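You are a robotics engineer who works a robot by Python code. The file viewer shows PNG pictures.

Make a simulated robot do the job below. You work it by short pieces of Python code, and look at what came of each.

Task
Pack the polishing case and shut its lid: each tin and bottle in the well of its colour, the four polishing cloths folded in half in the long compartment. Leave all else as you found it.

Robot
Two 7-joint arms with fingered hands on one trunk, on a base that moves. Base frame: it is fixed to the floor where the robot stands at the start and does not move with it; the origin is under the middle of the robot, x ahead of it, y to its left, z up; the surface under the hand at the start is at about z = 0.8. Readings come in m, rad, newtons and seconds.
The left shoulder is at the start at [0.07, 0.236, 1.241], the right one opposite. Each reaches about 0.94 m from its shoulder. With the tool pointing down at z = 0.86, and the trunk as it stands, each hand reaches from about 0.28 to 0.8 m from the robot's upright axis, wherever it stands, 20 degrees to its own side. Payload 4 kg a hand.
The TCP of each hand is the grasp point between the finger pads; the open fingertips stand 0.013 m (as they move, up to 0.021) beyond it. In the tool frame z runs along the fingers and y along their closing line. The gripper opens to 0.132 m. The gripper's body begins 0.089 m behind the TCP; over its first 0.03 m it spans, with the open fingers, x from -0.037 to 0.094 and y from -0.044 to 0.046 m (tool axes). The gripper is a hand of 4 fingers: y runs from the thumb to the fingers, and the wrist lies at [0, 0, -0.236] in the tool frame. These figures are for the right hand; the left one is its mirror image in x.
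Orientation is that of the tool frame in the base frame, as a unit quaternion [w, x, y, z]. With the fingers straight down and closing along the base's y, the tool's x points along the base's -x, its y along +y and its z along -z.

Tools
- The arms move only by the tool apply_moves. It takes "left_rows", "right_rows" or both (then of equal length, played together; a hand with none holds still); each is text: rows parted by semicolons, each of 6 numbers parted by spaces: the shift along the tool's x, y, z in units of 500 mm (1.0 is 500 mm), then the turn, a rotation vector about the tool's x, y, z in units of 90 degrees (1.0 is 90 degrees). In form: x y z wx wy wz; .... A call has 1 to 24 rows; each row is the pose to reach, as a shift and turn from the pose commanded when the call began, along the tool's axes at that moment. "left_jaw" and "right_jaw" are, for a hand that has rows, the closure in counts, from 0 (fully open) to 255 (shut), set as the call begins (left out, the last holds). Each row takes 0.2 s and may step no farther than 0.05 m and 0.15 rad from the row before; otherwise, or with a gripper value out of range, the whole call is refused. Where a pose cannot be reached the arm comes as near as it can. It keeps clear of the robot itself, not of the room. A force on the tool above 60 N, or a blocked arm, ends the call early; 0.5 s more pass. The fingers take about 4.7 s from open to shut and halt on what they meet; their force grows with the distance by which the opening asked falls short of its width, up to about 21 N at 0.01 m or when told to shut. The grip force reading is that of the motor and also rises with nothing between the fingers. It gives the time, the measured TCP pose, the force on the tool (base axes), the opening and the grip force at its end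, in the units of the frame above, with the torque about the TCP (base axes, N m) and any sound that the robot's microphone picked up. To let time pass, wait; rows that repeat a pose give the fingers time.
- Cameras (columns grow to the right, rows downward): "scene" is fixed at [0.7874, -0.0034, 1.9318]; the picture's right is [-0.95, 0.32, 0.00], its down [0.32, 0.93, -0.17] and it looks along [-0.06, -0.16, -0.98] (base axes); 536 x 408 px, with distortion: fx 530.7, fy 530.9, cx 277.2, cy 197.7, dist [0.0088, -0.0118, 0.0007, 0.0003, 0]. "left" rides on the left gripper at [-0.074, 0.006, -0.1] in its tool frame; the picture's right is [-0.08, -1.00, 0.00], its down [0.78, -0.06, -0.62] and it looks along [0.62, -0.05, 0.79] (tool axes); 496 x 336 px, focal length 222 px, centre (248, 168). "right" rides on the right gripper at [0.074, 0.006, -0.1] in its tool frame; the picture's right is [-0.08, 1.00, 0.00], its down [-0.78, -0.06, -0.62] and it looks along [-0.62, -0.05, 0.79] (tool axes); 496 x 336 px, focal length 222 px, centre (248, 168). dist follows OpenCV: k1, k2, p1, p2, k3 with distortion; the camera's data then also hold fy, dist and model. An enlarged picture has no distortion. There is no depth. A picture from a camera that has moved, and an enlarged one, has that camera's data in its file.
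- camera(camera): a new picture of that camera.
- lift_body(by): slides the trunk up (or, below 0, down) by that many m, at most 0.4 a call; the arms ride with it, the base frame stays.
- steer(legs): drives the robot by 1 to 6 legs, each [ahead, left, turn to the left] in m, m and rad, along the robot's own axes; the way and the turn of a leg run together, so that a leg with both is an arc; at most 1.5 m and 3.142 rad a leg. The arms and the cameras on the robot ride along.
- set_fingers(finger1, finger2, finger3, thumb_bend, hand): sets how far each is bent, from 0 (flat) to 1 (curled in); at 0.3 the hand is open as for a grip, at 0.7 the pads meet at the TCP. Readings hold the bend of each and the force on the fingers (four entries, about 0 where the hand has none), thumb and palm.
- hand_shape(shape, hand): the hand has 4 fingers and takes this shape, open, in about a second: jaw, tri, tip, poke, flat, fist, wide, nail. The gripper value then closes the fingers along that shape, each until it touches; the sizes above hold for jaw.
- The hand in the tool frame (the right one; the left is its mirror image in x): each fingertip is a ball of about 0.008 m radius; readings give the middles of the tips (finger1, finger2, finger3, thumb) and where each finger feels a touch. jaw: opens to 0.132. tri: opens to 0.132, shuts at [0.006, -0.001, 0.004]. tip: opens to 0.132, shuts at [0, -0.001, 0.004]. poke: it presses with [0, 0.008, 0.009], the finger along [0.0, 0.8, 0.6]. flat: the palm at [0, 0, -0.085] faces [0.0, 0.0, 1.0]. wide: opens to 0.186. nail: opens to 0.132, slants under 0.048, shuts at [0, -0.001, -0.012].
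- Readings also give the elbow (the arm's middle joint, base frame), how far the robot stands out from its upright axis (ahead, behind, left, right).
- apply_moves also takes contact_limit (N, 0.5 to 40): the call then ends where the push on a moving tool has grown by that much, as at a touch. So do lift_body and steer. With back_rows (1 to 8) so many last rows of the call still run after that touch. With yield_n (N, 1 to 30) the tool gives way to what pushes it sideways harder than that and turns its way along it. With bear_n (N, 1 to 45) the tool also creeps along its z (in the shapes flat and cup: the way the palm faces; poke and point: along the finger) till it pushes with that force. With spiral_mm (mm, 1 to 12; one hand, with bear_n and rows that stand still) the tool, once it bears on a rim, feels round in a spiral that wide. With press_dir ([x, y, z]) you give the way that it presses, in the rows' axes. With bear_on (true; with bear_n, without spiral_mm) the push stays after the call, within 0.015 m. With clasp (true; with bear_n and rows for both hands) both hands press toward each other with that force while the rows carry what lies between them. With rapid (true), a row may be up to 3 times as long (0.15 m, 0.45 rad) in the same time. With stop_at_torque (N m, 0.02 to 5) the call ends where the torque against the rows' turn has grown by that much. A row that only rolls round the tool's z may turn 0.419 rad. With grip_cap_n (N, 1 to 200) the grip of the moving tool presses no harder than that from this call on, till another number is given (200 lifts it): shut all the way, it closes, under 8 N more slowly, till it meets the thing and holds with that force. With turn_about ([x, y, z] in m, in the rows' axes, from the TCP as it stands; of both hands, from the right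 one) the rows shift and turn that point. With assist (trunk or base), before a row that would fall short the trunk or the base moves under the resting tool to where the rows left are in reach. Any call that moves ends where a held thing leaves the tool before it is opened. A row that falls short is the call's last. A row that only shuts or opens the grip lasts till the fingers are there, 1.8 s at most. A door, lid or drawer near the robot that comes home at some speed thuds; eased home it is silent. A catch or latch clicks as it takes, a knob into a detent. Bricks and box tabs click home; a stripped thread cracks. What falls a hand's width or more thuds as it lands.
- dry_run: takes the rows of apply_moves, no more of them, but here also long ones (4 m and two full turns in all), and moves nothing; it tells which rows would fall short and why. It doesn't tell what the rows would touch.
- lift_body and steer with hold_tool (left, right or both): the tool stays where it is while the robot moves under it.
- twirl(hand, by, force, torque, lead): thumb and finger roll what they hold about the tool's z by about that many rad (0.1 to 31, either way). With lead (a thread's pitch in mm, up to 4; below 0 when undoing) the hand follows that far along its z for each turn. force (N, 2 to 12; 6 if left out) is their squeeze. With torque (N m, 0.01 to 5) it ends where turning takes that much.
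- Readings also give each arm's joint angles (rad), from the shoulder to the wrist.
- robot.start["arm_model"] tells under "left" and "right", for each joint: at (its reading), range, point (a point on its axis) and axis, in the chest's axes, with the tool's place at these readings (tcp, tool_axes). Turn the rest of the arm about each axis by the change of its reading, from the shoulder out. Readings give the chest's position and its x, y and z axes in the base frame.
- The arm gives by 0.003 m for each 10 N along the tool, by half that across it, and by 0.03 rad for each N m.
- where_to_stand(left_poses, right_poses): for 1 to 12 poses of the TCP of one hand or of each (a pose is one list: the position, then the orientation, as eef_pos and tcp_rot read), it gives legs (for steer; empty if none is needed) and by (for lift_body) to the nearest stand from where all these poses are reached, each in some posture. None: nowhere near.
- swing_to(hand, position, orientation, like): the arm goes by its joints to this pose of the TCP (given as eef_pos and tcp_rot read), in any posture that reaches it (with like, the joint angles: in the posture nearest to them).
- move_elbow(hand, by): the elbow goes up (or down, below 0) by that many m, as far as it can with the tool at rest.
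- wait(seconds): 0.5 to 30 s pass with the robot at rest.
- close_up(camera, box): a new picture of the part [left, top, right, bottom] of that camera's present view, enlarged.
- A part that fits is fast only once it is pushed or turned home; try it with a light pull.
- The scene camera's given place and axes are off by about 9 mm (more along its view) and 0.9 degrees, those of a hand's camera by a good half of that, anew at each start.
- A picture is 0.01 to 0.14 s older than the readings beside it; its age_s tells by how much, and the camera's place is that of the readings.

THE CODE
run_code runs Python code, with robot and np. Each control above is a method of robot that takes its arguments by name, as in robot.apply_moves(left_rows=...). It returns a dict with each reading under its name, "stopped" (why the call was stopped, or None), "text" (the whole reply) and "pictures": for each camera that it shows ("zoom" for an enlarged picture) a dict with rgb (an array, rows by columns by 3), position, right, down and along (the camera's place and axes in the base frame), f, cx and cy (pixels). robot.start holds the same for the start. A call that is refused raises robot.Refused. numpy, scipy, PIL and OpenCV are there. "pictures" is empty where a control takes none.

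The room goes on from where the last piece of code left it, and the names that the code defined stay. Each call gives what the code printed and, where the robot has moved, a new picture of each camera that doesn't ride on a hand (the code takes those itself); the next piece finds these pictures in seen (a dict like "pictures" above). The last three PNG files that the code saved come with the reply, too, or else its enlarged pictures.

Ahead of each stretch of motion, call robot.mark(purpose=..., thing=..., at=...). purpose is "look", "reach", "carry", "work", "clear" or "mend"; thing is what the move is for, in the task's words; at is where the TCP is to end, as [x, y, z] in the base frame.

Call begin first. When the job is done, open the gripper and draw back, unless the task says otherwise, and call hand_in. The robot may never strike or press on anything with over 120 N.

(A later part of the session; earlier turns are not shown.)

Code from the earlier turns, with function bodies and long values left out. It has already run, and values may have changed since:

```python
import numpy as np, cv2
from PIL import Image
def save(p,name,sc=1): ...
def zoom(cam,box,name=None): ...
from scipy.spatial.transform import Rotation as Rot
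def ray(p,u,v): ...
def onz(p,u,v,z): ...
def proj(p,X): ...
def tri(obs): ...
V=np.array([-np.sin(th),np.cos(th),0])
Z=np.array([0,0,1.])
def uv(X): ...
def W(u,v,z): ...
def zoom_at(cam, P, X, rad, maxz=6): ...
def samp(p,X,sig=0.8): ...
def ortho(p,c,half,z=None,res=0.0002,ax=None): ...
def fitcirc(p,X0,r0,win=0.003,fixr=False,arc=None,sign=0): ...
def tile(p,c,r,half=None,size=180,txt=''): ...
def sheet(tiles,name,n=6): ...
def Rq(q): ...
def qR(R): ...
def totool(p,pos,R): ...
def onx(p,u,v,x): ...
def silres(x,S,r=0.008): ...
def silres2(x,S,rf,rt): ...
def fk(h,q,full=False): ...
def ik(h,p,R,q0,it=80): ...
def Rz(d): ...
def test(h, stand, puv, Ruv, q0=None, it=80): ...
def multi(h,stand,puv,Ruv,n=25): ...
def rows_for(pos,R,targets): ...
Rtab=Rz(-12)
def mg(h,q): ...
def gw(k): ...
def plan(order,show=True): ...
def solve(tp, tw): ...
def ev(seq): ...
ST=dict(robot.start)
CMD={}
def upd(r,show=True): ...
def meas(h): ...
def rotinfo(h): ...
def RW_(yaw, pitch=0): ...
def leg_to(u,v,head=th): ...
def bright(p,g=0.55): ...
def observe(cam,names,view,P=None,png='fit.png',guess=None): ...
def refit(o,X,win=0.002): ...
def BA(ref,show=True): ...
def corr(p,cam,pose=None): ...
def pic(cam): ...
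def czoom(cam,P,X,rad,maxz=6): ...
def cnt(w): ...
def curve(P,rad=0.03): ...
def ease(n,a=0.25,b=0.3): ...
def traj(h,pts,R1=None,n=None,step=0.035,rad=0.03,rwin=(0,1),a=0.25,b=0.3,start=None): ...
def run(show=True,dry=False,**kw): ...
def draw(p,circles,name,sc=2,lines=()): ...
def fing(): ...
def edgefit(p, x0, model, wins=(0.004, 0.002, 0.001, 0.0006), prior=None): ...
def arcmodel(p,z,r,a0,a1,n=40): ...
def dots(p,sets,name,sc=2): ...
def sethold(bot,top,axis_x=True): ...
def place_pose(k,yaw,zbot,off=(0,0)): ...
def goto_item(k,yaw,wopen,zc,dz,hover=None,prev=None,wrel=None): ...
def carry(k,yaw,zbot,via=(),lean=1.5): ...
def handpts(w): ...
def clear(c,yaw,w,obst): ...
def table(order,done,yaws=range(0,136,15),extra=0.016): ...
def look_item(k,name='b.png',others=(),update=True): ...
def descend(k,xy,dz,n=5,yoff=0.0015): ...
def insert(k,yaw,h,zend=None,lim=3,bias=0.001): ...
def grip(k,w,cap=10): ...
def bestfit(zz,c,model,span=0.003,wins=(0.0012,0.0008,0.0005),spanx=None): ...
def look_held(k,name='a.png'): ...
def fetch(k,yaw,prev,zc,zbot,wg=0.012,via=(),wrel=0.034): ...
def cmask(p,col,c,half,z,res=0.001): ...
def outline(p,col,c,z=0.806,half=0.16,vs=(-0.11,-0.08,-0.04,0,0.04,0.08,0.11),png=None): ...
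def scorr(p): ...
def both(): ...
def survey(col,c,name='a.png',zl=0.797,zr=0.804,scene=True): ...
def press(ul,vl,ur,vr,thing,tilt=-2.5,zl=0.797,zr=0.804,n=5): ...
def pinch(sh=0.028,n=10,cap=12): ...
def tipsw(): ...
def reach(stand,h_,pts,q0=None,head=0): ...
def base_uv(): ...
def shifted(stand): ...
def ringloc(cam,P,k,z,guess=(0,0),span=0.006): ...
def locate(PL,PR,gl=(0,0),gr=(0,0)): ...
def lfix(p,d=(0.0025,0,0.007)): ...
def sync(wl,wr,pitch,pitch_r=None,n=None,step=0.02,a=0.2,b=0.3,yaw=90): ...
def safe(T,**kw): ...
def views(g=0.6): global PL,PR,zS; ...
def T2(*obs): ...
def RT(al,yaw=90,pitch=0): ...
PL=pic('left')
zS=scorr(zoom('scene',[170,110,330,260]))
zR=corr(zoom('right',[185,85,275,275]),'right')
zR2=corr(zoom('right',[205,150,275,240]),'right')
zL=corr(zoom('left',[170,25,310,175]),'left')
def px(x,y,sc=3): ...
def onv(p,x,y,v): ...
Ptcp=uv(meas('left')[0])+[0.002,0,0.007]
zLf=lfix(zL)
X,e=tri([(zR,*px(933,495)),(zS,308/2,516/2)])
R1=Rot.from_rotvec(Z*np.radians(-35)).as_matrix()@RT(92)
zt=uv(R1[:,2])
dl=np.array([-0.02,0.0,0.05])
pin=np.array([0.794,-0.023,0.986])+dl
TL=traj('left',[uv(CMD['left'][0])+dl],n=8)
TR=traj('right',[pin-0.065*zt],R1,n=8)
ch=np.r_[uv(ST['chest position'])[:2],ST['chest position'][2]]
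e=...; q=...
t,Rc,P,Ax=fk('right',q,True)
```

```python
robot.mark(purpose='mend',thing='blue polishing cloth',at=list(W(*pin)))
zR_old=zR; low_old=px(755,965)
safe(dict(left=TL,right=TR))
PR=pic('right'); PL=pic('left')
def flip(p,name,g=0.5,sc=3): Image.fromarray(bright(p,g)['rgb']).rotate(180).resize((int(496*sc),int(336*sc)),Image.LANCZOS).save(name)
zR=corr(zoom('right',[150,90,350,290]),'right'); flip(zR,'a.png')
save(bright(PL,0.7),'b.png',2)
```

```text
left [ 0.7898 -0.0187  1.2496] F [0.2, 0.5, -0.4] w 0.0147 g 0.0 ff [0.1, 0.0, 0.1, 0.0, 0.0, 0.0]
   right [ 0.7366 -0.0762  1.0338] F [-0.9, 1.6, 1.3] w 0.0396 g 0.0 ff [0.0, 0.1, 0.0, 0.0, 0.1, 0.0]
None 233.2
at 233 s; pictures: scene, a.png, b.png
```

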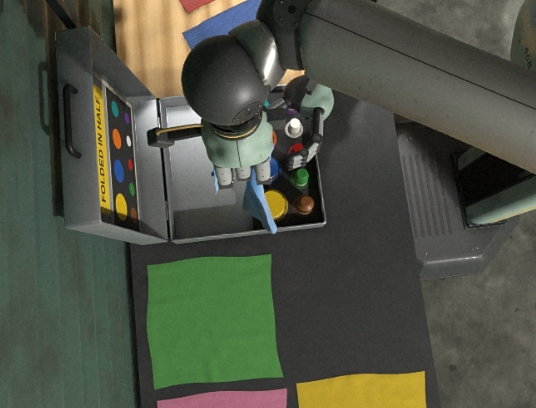

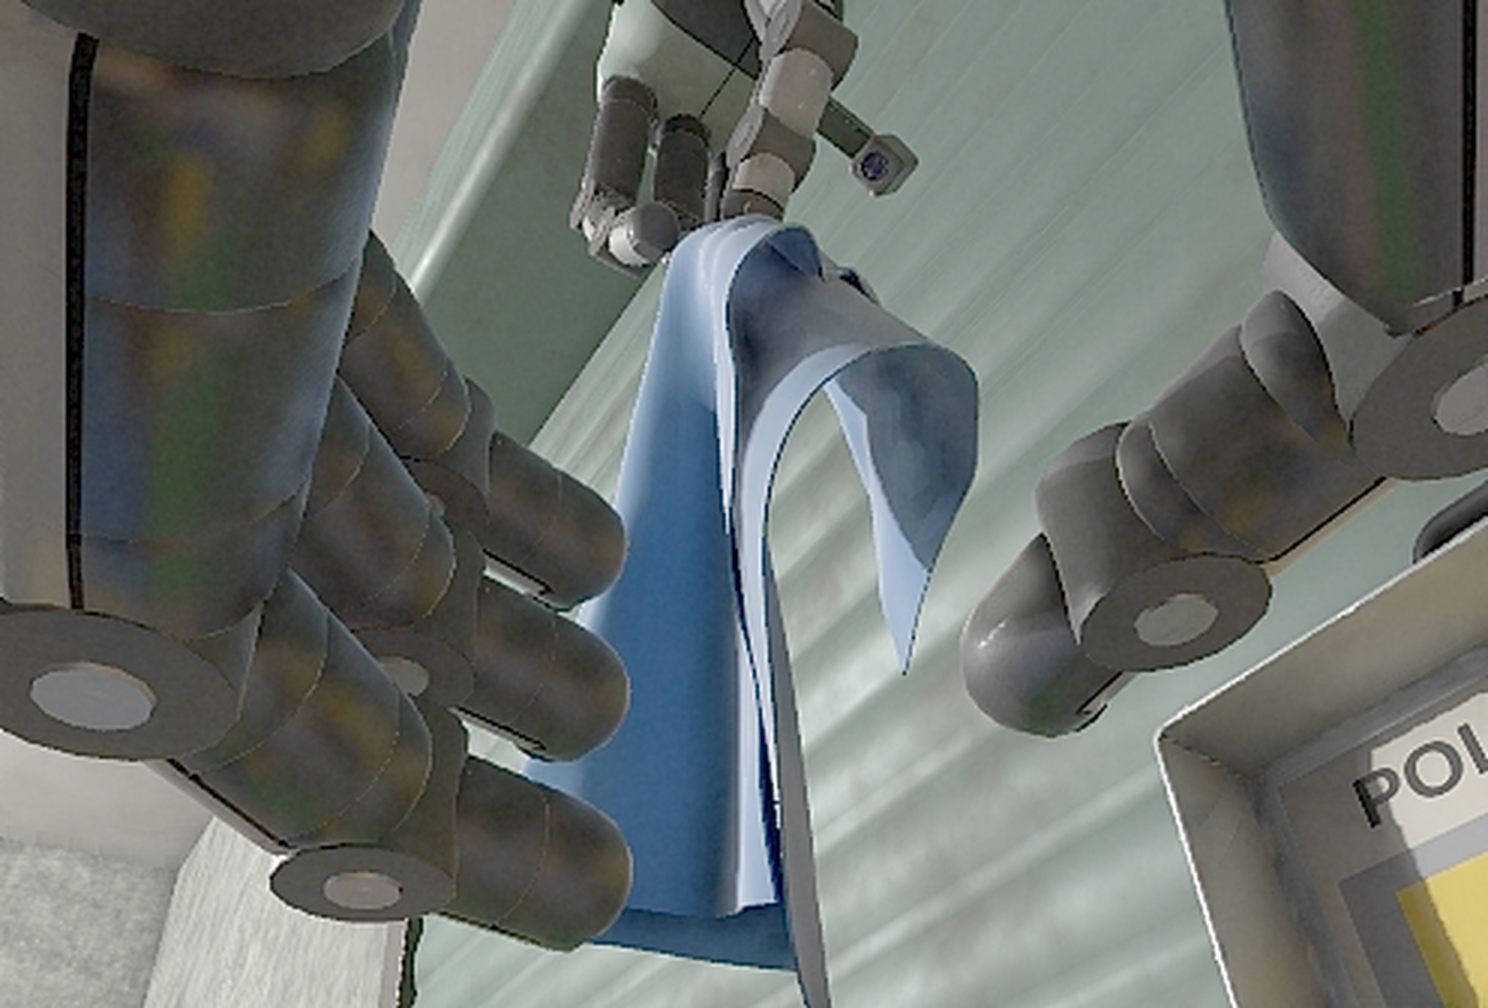

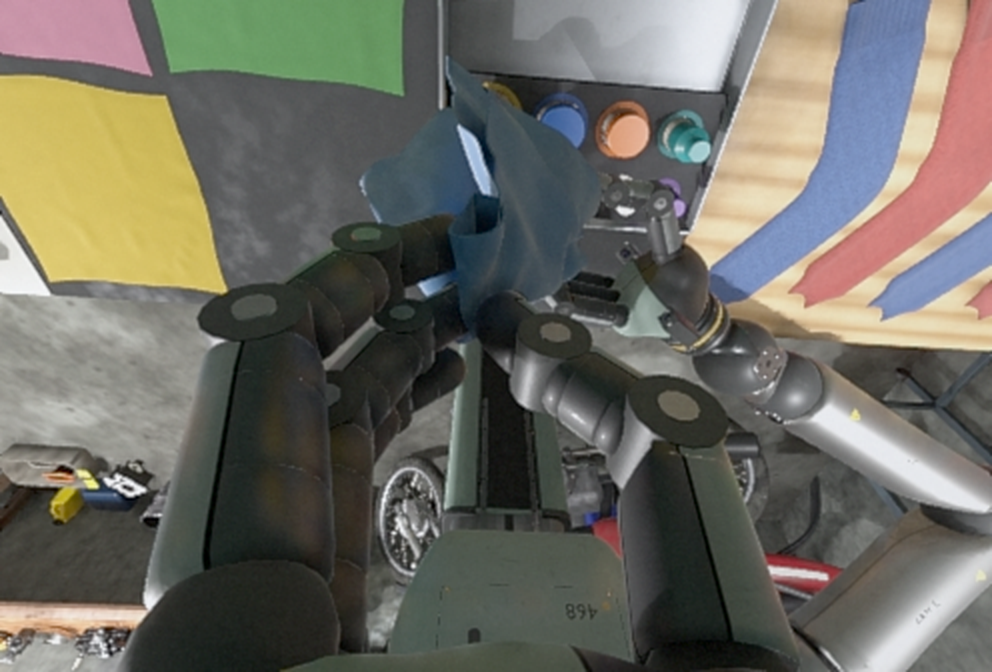

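```python
zR2=corr(zoom('right',[185,50,305,170]),'right'); flip(zR2,'a.png')
```

```text
at 234 s; pictures: a.png
```

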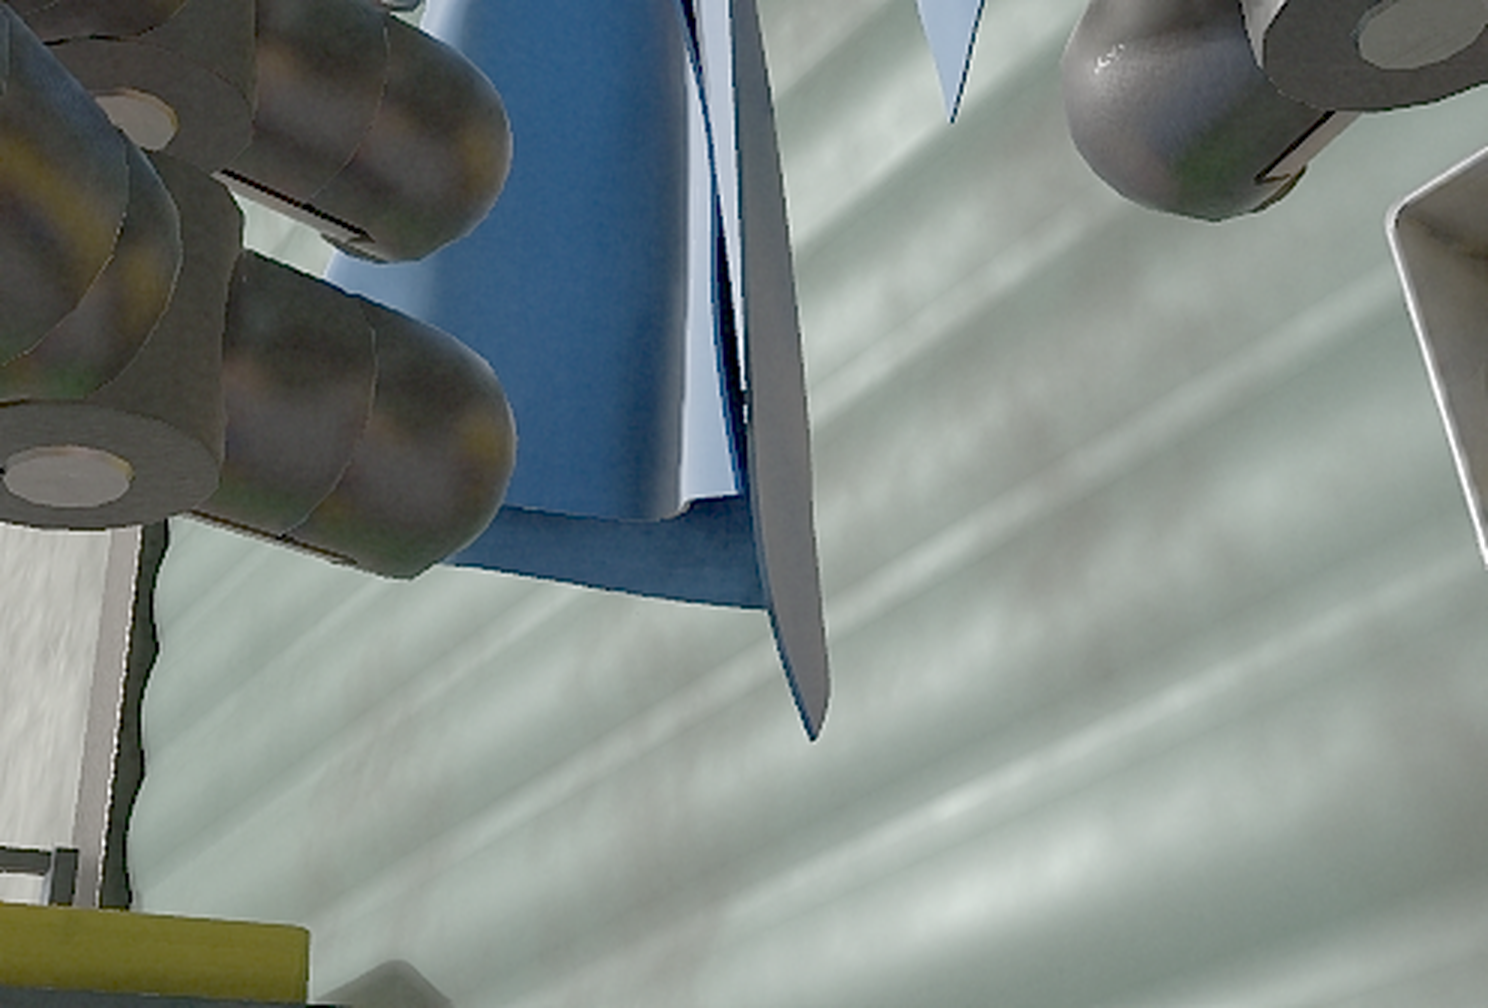

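```python
sh=uv(meas('left')[0])+[0.002,0,0.007]-Ptcp; print(sh)
zo=dict(zR_old); zo['position']=zR_old['position']+W(*sh)
X,e=tri([(zo,*low_old),(zR2,*px(814,740))]); print('corner',uv(X),e); C0=uv(X)
def epi(pa,xy,pb,poly):
    # best match of the ray xy in pa with a polyline in pb
    poly=np.array(poly,float); pts=np.vstack([np.linspace(a,b,60) for a,b in zip(poly[:-1],poly[1:])]); best=None
    for q in pts:
        X,e=tri([(pa,*xy),(pb,*q)]); o,d=ray(pb,*q); err=np.linalg.norm(np.cross(X-o,d))
        if best is None or err<best[0]: best=(err,uv(X))
    return best[1].round(4),round(best[0],4)
hem_old=[px(755,965),px(725,910),px(700,850),px(680,780),px(655,690),px(635,600),px(640,525),px(700,440)]
for xy in((790,680),(770,608),(750,500),(748,400),(740,250),(735,100)): print(xy,epi(zR2,px(*xy),zo,hem_old))
X,e=tri([(zo,*px(660,777)),(zR2,*px(660,520))]); print('other layer lower edge',uv(X),e)
p,R=meas('right'); print('corner in tool',R.T@(W(*C0)-p))
```

```text
[-0.0196 -0.0002  0.0502]
corner [ 0.7743 -0.0245  1.009 ] [0.0006, 0.0006]
(790, 680) (array([ 0.7719, -0.0246,  1.0144]), np.float64(0.0))
(770, 608) (array([ 0.7691, -0.0262,  1.0201]), np.float64(0.0))
(750, 500) (array([ 0.7659, -0.029 ,  1.0287]), np.float64(0.0))
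(748, 400) (array([ 0.7633, -0.0334,  1.0361]), np.float64(0.0))
(740, 250) (array([ 0.7602, -0.0382,  1.0487]), np.float64(0.0))
(735, 100) (array([ 0.7572, -0.0436,  1.0617]), np.float64(0.0))
other layer lower edge [ 0.763  -0.0115  1.0436] [0.0104, 0.0104]
corner in tool [ 0.0268 -0.0012  0.0632]
at 234 s; pictures: none, as the robot has not moved
```

```python
R1=Rot.from_rotvec(Z*np.radians(-35)).as_matrix()@RT(100); zt=uv(R1[:,2])
pin=np.array([0.7738,-0.0233,1.0356])-0.004*zt
robot.mark(purpose='mend',thing='blue polishing cloth',at=list(W(*pin)))
safe(dict(right=traj('right',[pin],R1,n=5)),right_jaw=cnt(0.026))
r=run(right=[CMD['right']]*3,right_jaw=255,grip_cap_n=12,show=False); both(); print(r['stopped'],r['right_fingertips'],r['right_bend'])
zR2=corr(zoom('right',[160,70,330,250]),'right'); flip(zR2,'a.png')
```

```text
left [ 0.7897 -0.0182  1.2494] F [0.2, 0.7, -0.4] w 0.0147 g 0.0 ff [0.0, 0.1, 0.1, 0.0, 0.1, 0.1]
   right [ 0.771  -0.026   1.0354] F [-1.2, 1.7, 1.6] w 0.0267 g 0.1 ff [0.0, 0.1, 0.0, 0.1, 0.1, 0.0]
None 235.8
   left [ 0.7897 -0.0183  1.2494] F [0.1, 0.5, -0.5] w 0.0147 g 0.1 ff [0.1, 0.0, 0.0, 0.0, 0.1, 0.0]
   right [ 0.7711 -0.0258  1.0359] F [-1.0, 1.7, 1.6] w 0.0 g 12.0 ff [0.0, 0.0, 0.0, 0.1, 0.0, 0.0]
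None [[0.0229, -0.0042, 0.0021], [-0.0004, 0.0084, 0.0085], [-0.0227, -0.0059, 0.0022], [-0.0001, -0.0072, 0.0036]] [0.75, 0.69, 0.75, 0.7]
at 238 s; pictures: scene, a.png
```

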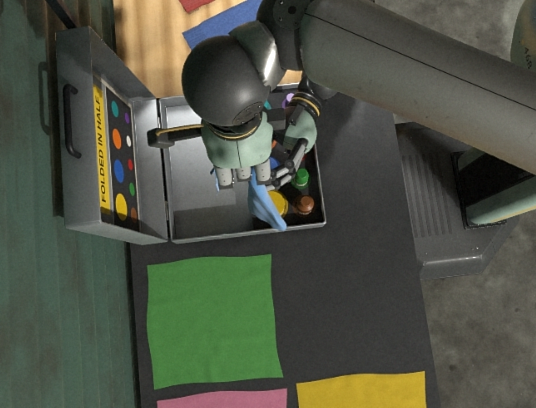

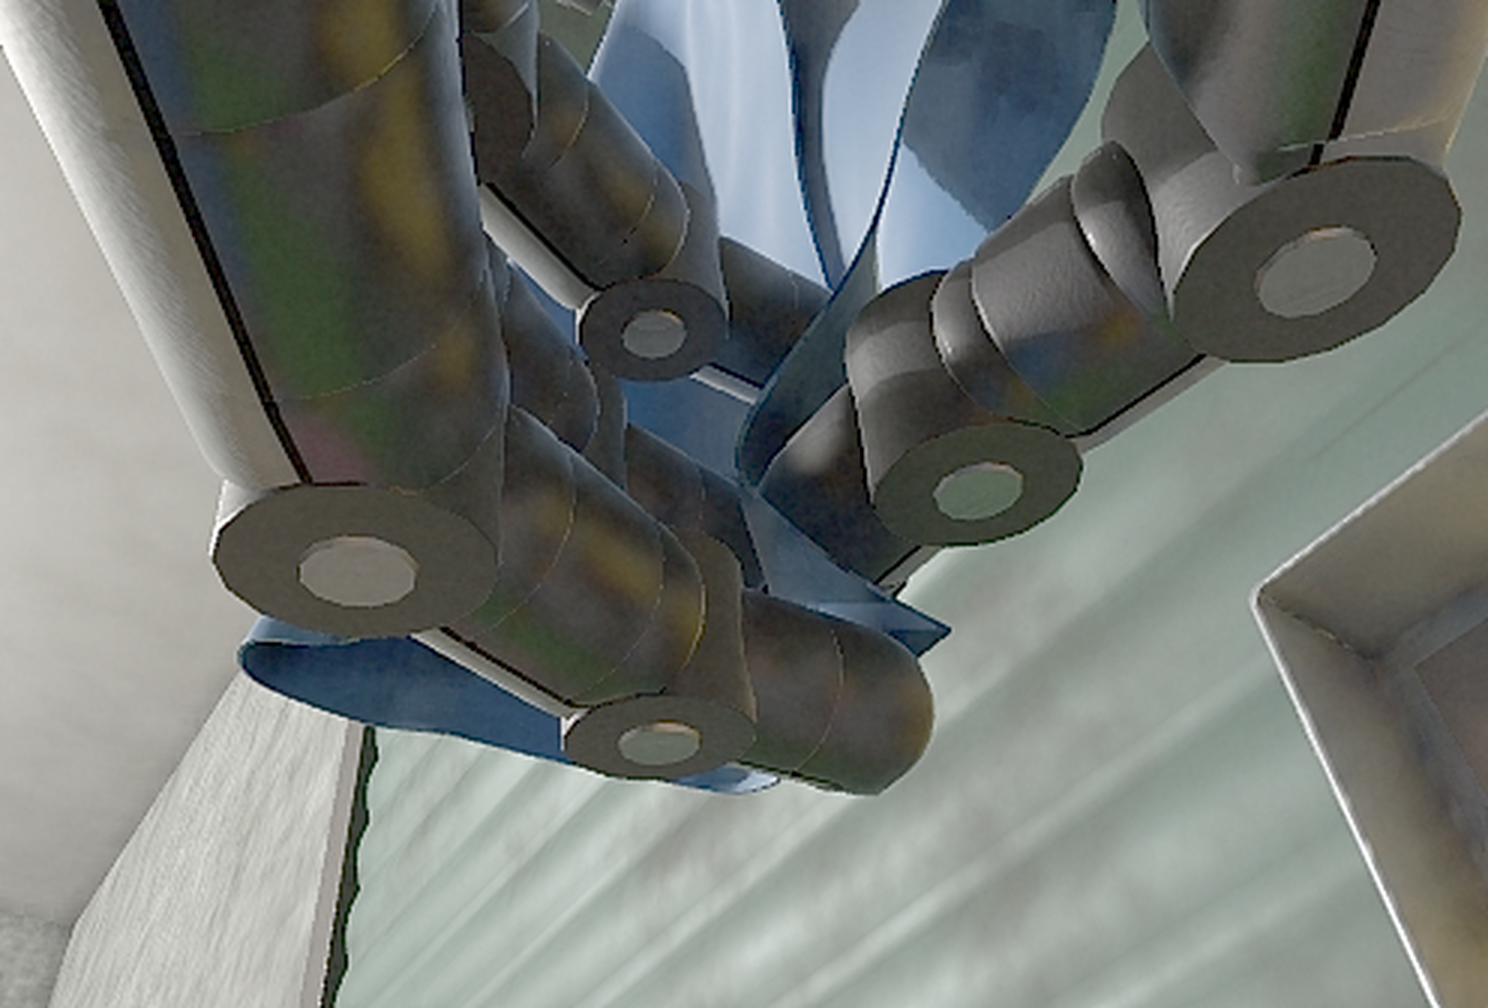

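```python
def mixR(A,B,t): return A@Rot.from_rotvec(Rot.from_matrix(A.T@B).as_rotvec()*t).as_matrix()
RRf=RW_(90,10); RLf=RT(-80)
TR=traj('right',[(0.772,-0.11,1.075),(0.775,-0.15,1.16)],mixR(CMD['right'][1],RRf,0.62),n=11,a=0.25,b=0.15,rad=0.05)
TL=traj('left',[(0.788,0.025,1.235),(0.785,0.04,1.17)],mixR(CMD['left'][1],RLf,0.55),n=11,a=0.25,b=0.15,rad=0.04)
print([round(np.linalg.norm(a[0]-b[0]),3) for a,b in zip(TL,TR)])
TR2=traj('right',[(0.78,-0.10,1.25)],RRf,n=10,start=TR[-1],a=0.15)
TL2=traj('left',[(0.78,0.075,1.11),(0.78,0.07,1.02)],RLf,n=10,start=TL[-1],a=0.15)
run(left=TL+TL2,right=TR+TR2,dry=True)
for h_,T_ in(('left',TL+TL2),('right',TR+TR2)):
    q=ST[h_+'_joint angles']; out=[]
    for p,R in T_:
        q,e,er=ik(h_,uv(p)-ch,Rtab.T@R,q,40); out.append(mg(h_,q))
    print(h_,out,np.round(q,2))
```

```text
[np.float64(0.214), np.float64(0.208), np.float64(0.202), np.float64(0.197), np.float64(0.193), np.float64(0.189), np.float64(0.185), np.float64(0.182), np.float64(0.183), np.float64(0.188), np.float64(0.191)]
left hand would fall short: row 4 (row 4: joint 3 at its end (1 is at the shoulder); short by 0.008 m and 0.052 rad; another posture of the arm reaches the last pose; with assist the robot looks for a place from which the rows are in reach)
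left fingertips at the last pose, as now bent (base frame): [[0.76, -0.089, 0.996], [0.763, -0.097, 1.018], [0.758, -0.097, 1.041], [0.778, -0.093, 1.019]]
right fingertips at the last pose, as now bent (base frame): [[0.743, -0.283, 1.249], [0.736, -0.258, 1.241], [0.753, -0.239, 1.248], [0.75, -0.261, 1.247]]
left [0.04, 0.04, 0.04, 0.04, 0.04, 0.04, 0.08, 0.16, 0.25, 0.34, 0.38, 0.41, 0.46, 0.47, 0.5, 0.54, 0.6, 0.67, 0.73, 0.77, 0.78] [ 1.1   1.   -1.24  1.44 -0.69  1.   -0.8 ]
right [0.57, 0.53, 0.47, 0.42, 0.4, 0.39, 0.41, 0.44, 0.49, 0.44, 0.44, 0.43, 0.39, 0.36, 0.33, 0.31, 0.28, 0.26, 0.24, 0.23, 0.23] [ 2.53 -0.04 -2.21  1.24 -1.23  0.95 -0.39]
at 239 s; pictures: scene
```

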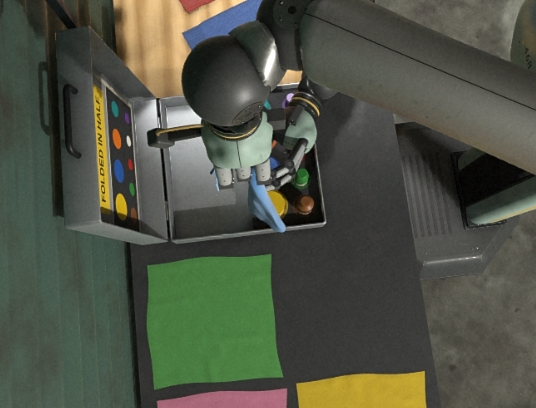

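```python
TR=traj('right',[(0.772,-0.11,1.075),(0.775,-0.15,1.16)],mixR(CMD['right'][1],RRf,0.62),n=12,a=0.25,b=0.15,rad=0.05)
TL=traj('left',[(0.785,0.04,1.17)],mixR(CMD['left'][1],RLf,0.6),n=12,a=0.25,b=0.15)
print([round(float(np.linalg.norm(a[0]-b[0])),3) for a,b in zip(TL,TR)])
robot.mark(purpose='mend',thing='blue polishing cloth',at=list(W(0.775,-0.15,1.16)))
safe(dict(left=TL,right=TR))
PL=pic('left'); PR=pic('right'); flip(PL,'b.png',0.6,2); flip(PR,'c.png',0.6,2)
zS=scorr(zoom('scene',[170,110,330,260])); save(bright(zS,0.7),'a.png',2)
```

```text
[0.213, 0.206, 0.196, 0.186, 0.179, 0.174, 0.171, 0.17, 0.173, 0.179, 0.187, 0.191]
   left [0.7842 0.0416 1.1694] F [-0.7, 0.0, 0.0] w 0.0138 g 0.1 ff [0.0, 0.1, 0.1, 0.1, 0.0, 0.0]
   right [ 0.7748 -0.1485  1.1608] F [-0.8, 0.9, 0.3] w 0.0 g 12.1 ff [0.0, 0.0, 0.0, 0.1, 0.0, 0.0]
None 242.8
at 243 s; pictures: scene, b.png, c.png, a.png
```

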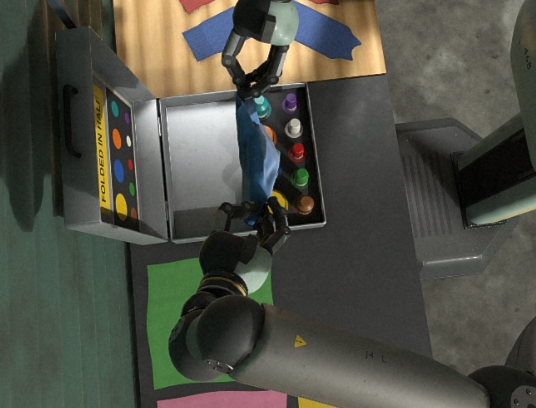

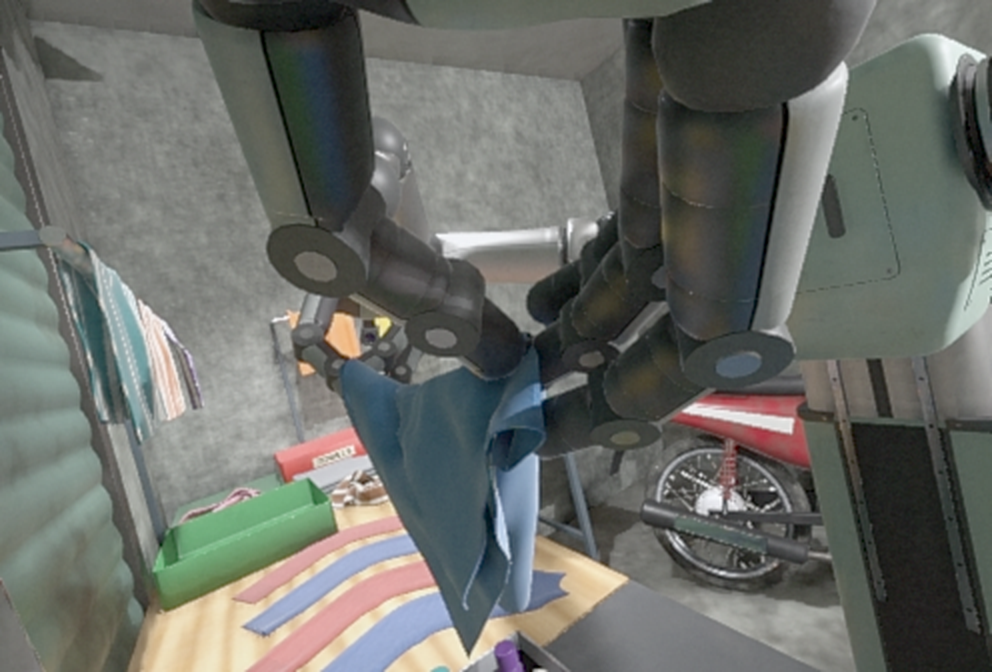

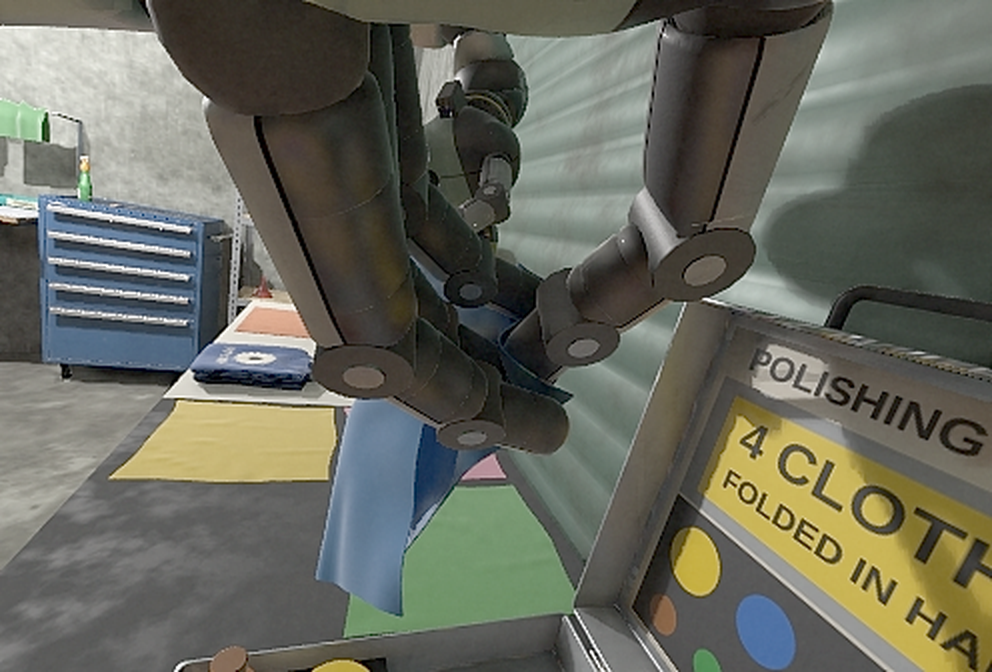

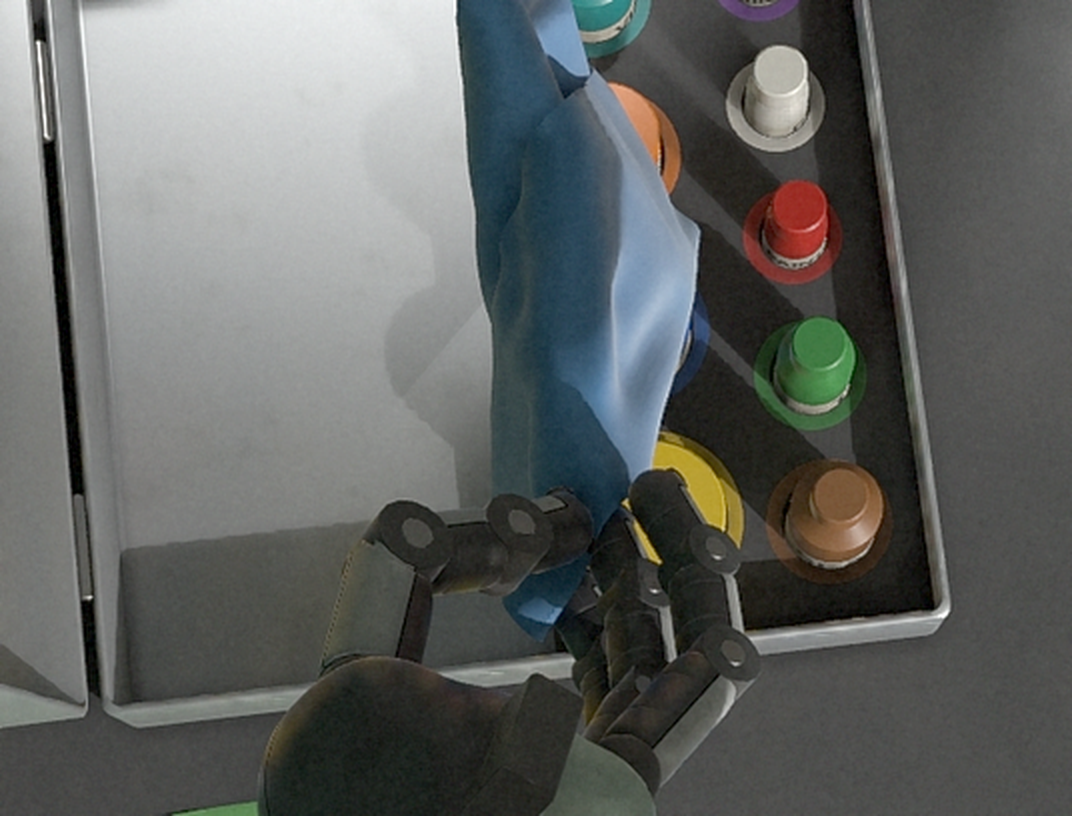

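```python
robot.mark(purpose='mend',thing='blue polishing cloth',at=list(W(0.82,-0.10,1.25)))
TR=traj('right',[(0.82,-0.10,1.25)],RRf,n=8,a=0.2,b=0.3)
TL=traj('left',[(0.81,0.005,1.08)],mixR(CMD['left'][1],RLf,0.8),n=8,a=0.2,b=0.2)
print([round(float(np.linalg.norm(a[0]-b[0])),3) for a,b in zip(TL,TR)])
safe(dict(left=TL,right=TR))
TL=traj('left',[(0.80,0.06,1.05),(0.80,0.075,1.02)],RLf,n=7,a=0.7,b=0.2)
safe(dict(left=TL),left_jaw=cnt(0.04))
PL=pic('left'); PR=pic('right'); flip(PL,'b.png',0.6,2); save(bright(PR,0.6),'c.png',2)
zS=scorr(zoom('scene',[150,80,310,240])); save(bright(zS,0.7),'a.png',2)
```

```text
[0.186, 0.175, 0.169, 0.168, 0.173, 0.184, 0.196, 0.2]
   left [0.8097 0.0062 1.0797] F [-1.3, 0.6, 1.0] w 0.0134 g 0.0 ff [0.0, 0.0, 0.0, 0.0, 0.1, 0.0]
   right [ 0.8203 -0.0991  1.2504] F [-0.7, 0.2, 0.2] w 0.0 g 12.1 ff [0.0, 0.0, 0.0, 0.0, 0.0, 0.1]
None 245.8
   left [0.7994 0.0762 1.019 ] F [-0.8, 0.6, 1.2] w 0.0398 g 0.1 ff [0.1, 0.0, 0.1, 0.1, 0.0, 0.0]
   right [ 0.8204 -0.0992  1.2501] F [-0.8, 0.2, 0.3] w 0.0 g 12.1 ff [0.0, 0.1, 0.0, 0.0, 0.0, 0.0]
None 247.6
at 249 s; pictures: scene, b.png, c.png, a.png
```

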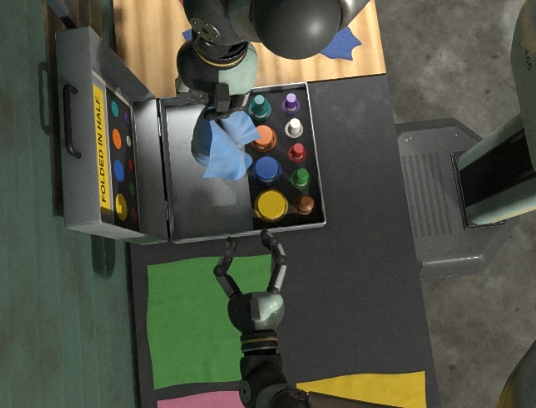

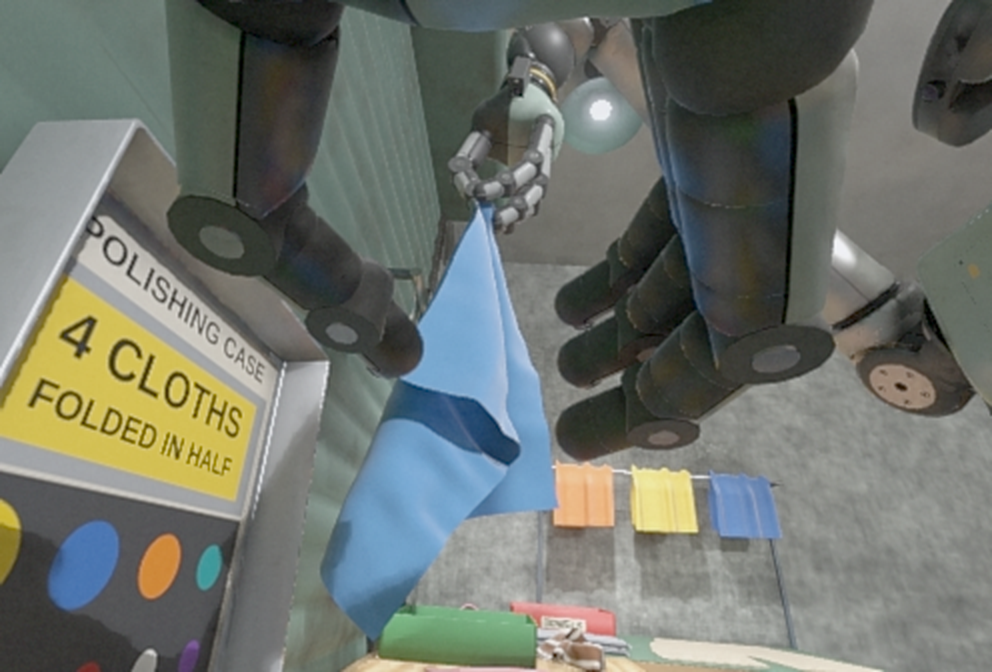

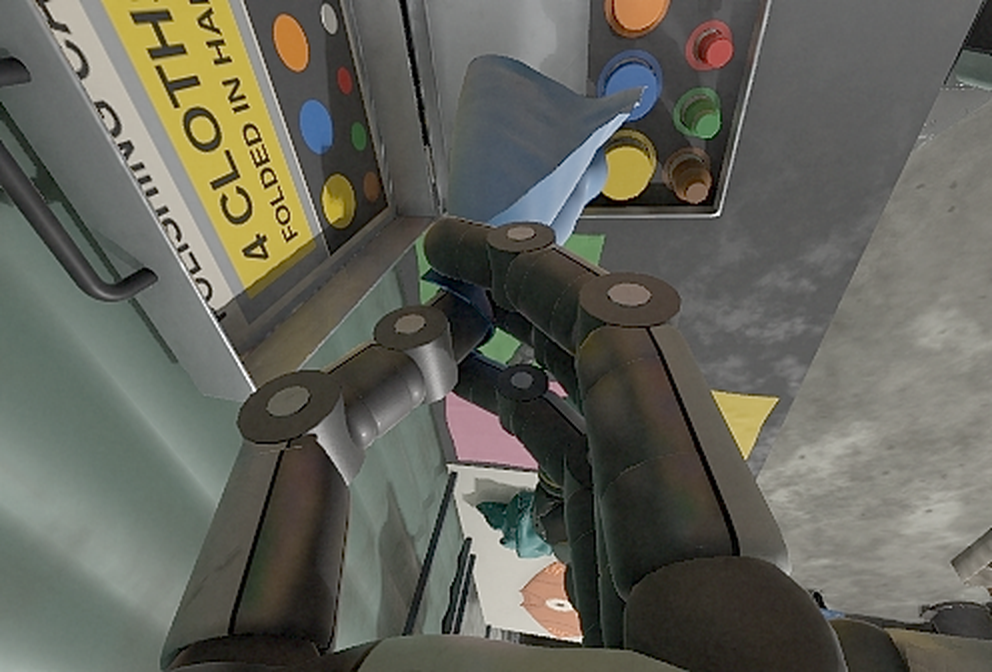

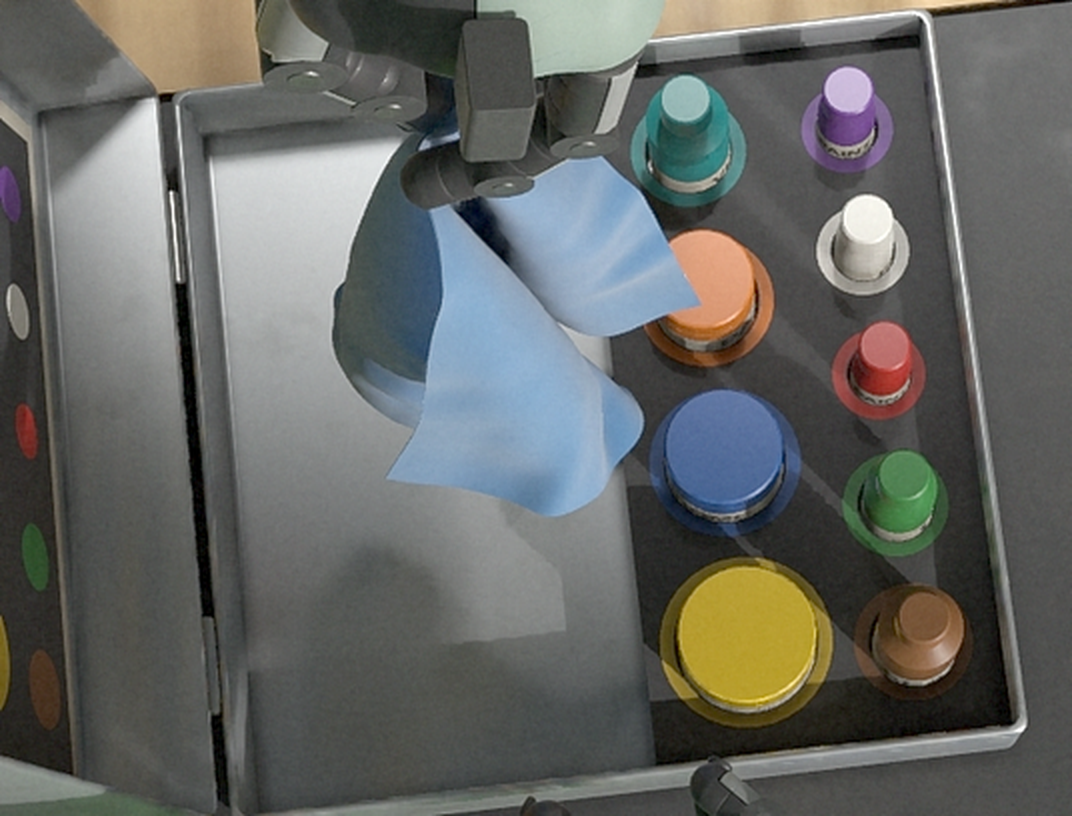

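```python
zL=corr(zoom('left',[225,90,325,245]),'left'); flip(zL,'a.png',0.7)
zLf=lfix(zL)
```

```text
at 252 s; pictures: a.png
```

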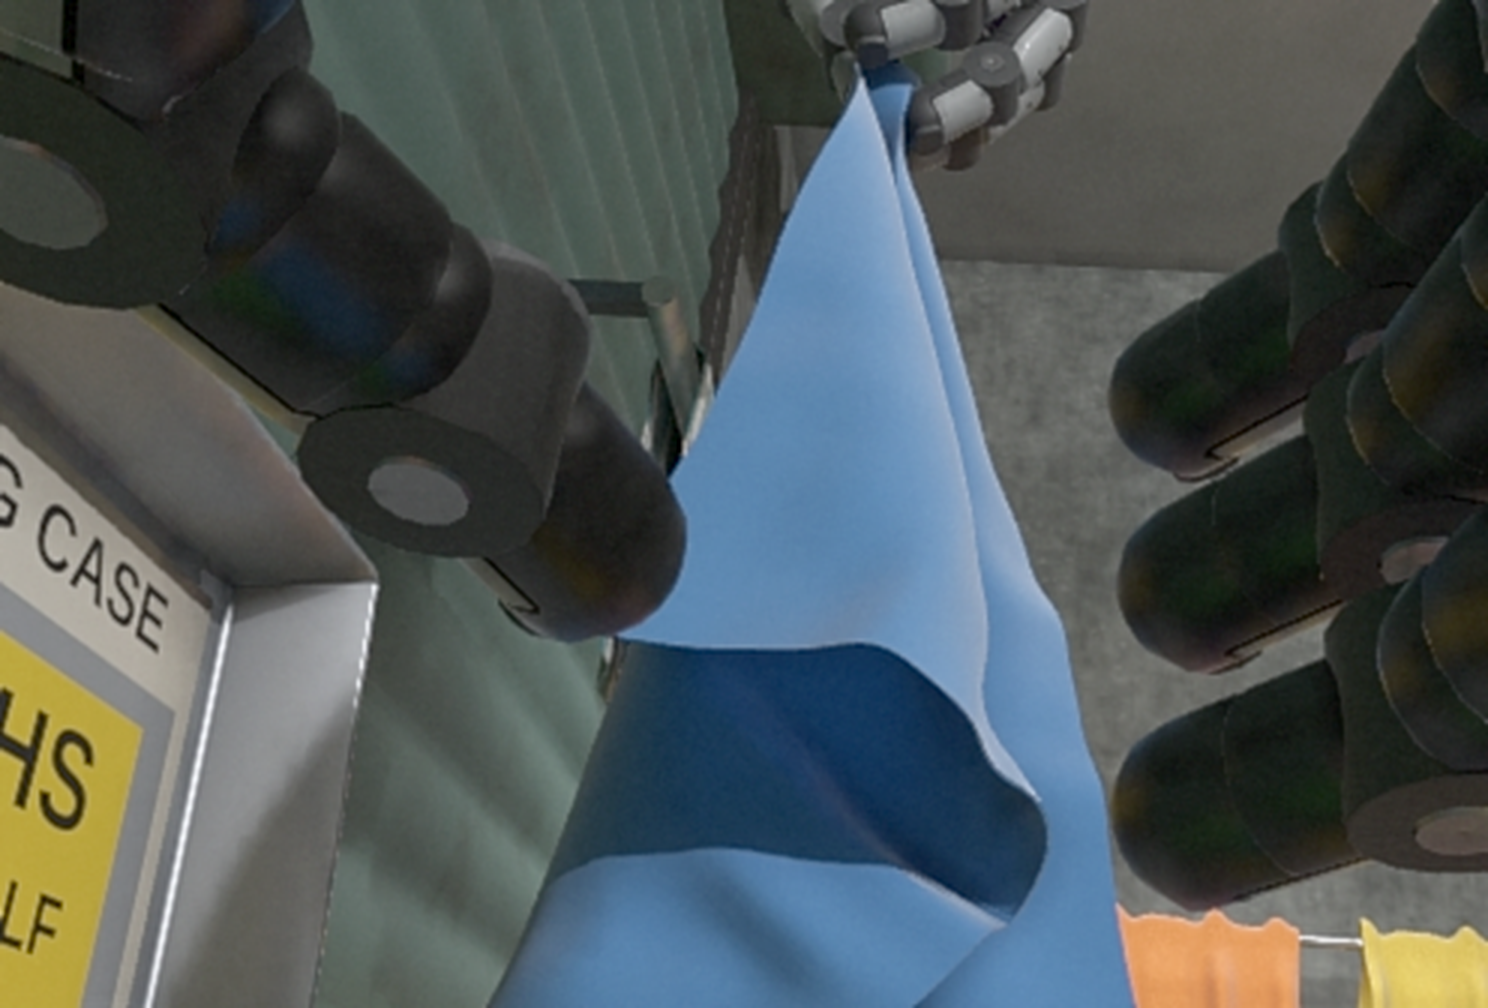

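```python
def s2(x,y): return (x/2-0.25,y/2-0.25)
X,e=tri([(zLf,*px(612,637)),(zS,*s2(388,479))]); C0=uv(X); print('corner',C0,e)
side=[px(612,637),px(700,647),px(800,648),px(860,642),px(900,655),px(950,705),px(1000,770),px(1040,810),px(1046,850)]
for xy in((420,484),(460,490),(500,500),(555,515),(600,480)): print('side',epi(zS,s2(*xy),zLf,side))
hem=[px(612,637),px(672,480),px(740,340),px(780,240),px(860,70)]
for xy in((405,450),(420,410),(428,360),(442,290)): print('hem',epi(zS,s2(*xy),zLf,hem))
print(uv(meas('right')[0]))
```

```text
corner [ 0.8651 -0.0457  1.063 ] [0.0052, 0.0052]
side (array([ 0.8594, -0.0421,  1.0608]), np.float64(0.0007))
side (array([ 0.8473, -0.0388,  1.0589]), np.float64(0.0))
side (array([ 0.8346, -0.0343,  1.0573]), np.float64(0.0001))
side (array([ 0.8172, -0.0273,  1.0563]), np.float64(0.0))
side (array([ 0.8012, -0.0381,  1.0532]), np.float64(0.0))
hem (array([ 0.8626, -0.0531,  1.0652]), np.float64(0.0008))
hem (array([ 0.8521, -0.0533,  1.1127]), np.float64(0.0))
hem (array([ 0.8438, -0.0569,  1.1554]), np.float64(0.0))
hem (array([ 0.8326, -0.0614,  1.2086]), np.float64(0.0))
[ 0.8204 -0.0992  1.2501]
at 252 s; pictures: none, as the robot has not moved
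```

```python
zS=scorr(zoom('scene',[180,115,270,190])); zL=corr(zoom('left',[225,90,325,245]),'left'); zLf=lfix(zL)
save(bright(zS,0.8),'b.png',2); flip(zL,'a.png',0.7)
```

```text
at 253 s; pictures: b.png, a.png
```

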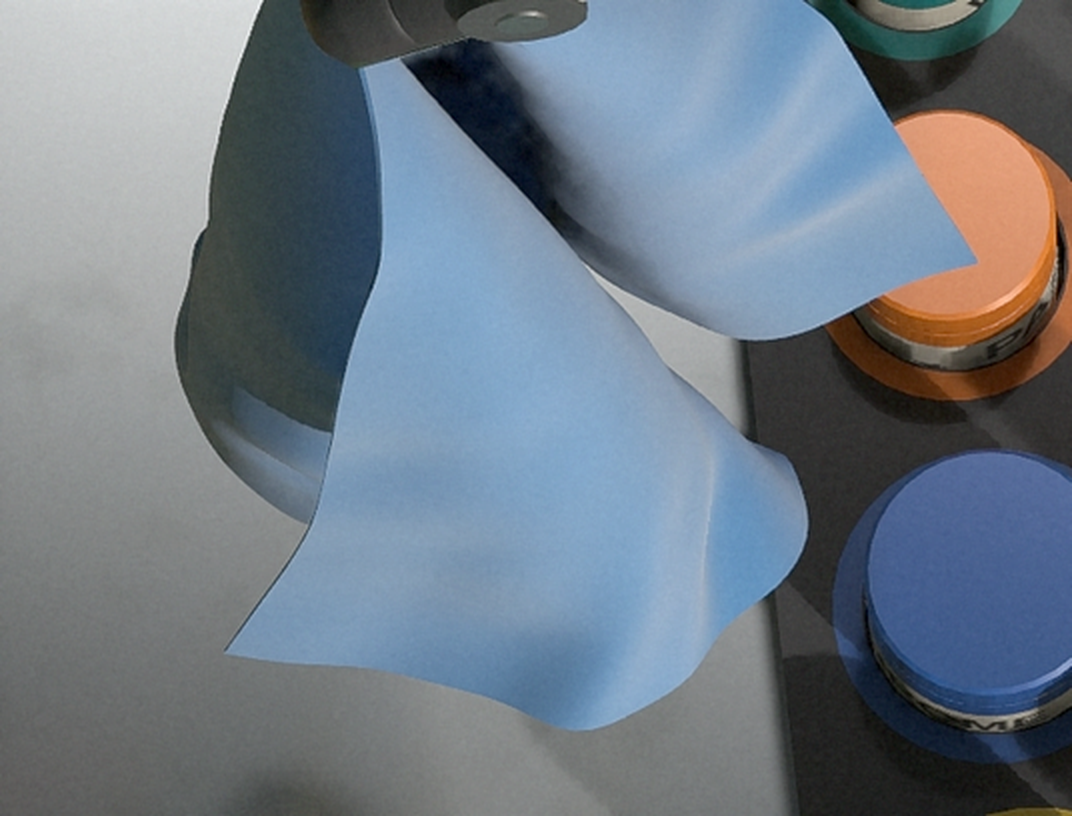

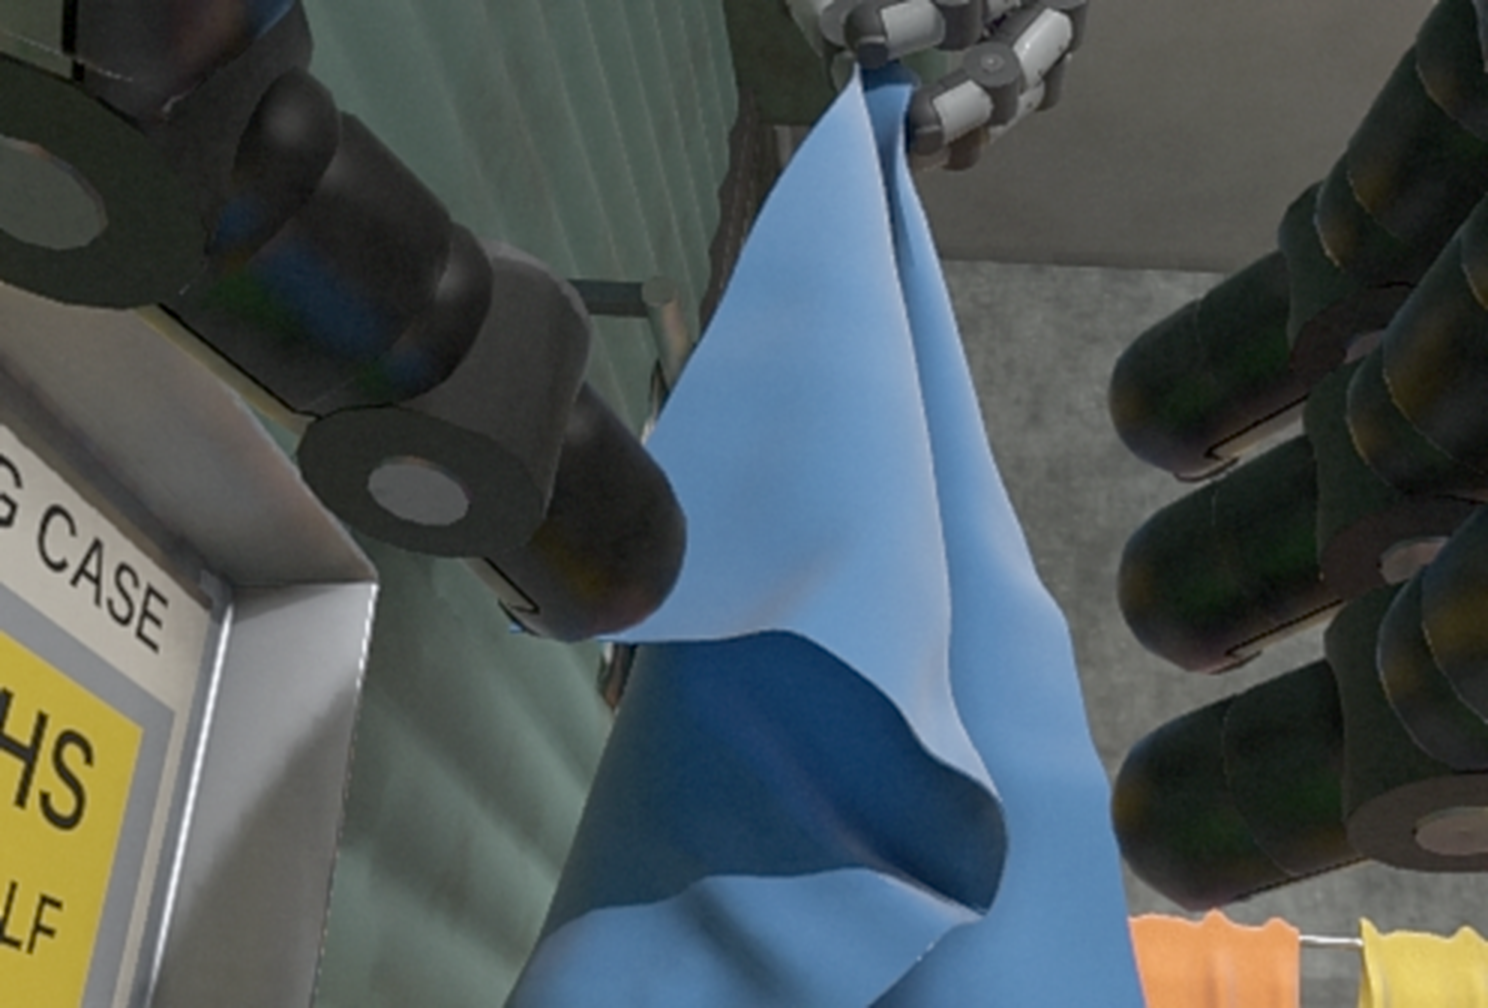

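```python
robot.mark(purpose='mend',thing='blue polishing cloth',at=list(W(0.76,0.03,1.075)))
TR=traj('right',[(0.82,-0.10,1.25)],Rot.from_rotvec(Z*np.radians(100)).as_matrix()@CMD['right'][1],n=20,a=0.35,b=0.4)
TL=traj('left',[(0.76,0.03,1.075)],RT(-88),n=20,a=0.35,b=0.4)
safe(dict(left=TL,right=TR))
import time
time.sleep(3)
zS=scorr(zoom('scene',[190,100,310,210])); zL=corr(zoom('left',[160,60,340,260]),'left'); zLf=lfix(zL)
save(bright(zS,0.8),'b.png',2); flip(zL,'a.png',0.7)
```

```text
left [0.7593 0.0314 1.0737] F [-1.2, 0.5, 1.3] w 0.0398 g 0.0 ff [0.0, 0.0, 0.0, 0.1, 0.1, 0.1]
   right [ 0.8199 -0.0996  1.2497] F [-0.9, 0.1, 0.4] w 0.0 g 11.9 ff [0.0, 0.0, 0.0, 0.0, 0.2, 0.0]
None 257.7
at 258 s; pictures: scene, b.png, a.png
```

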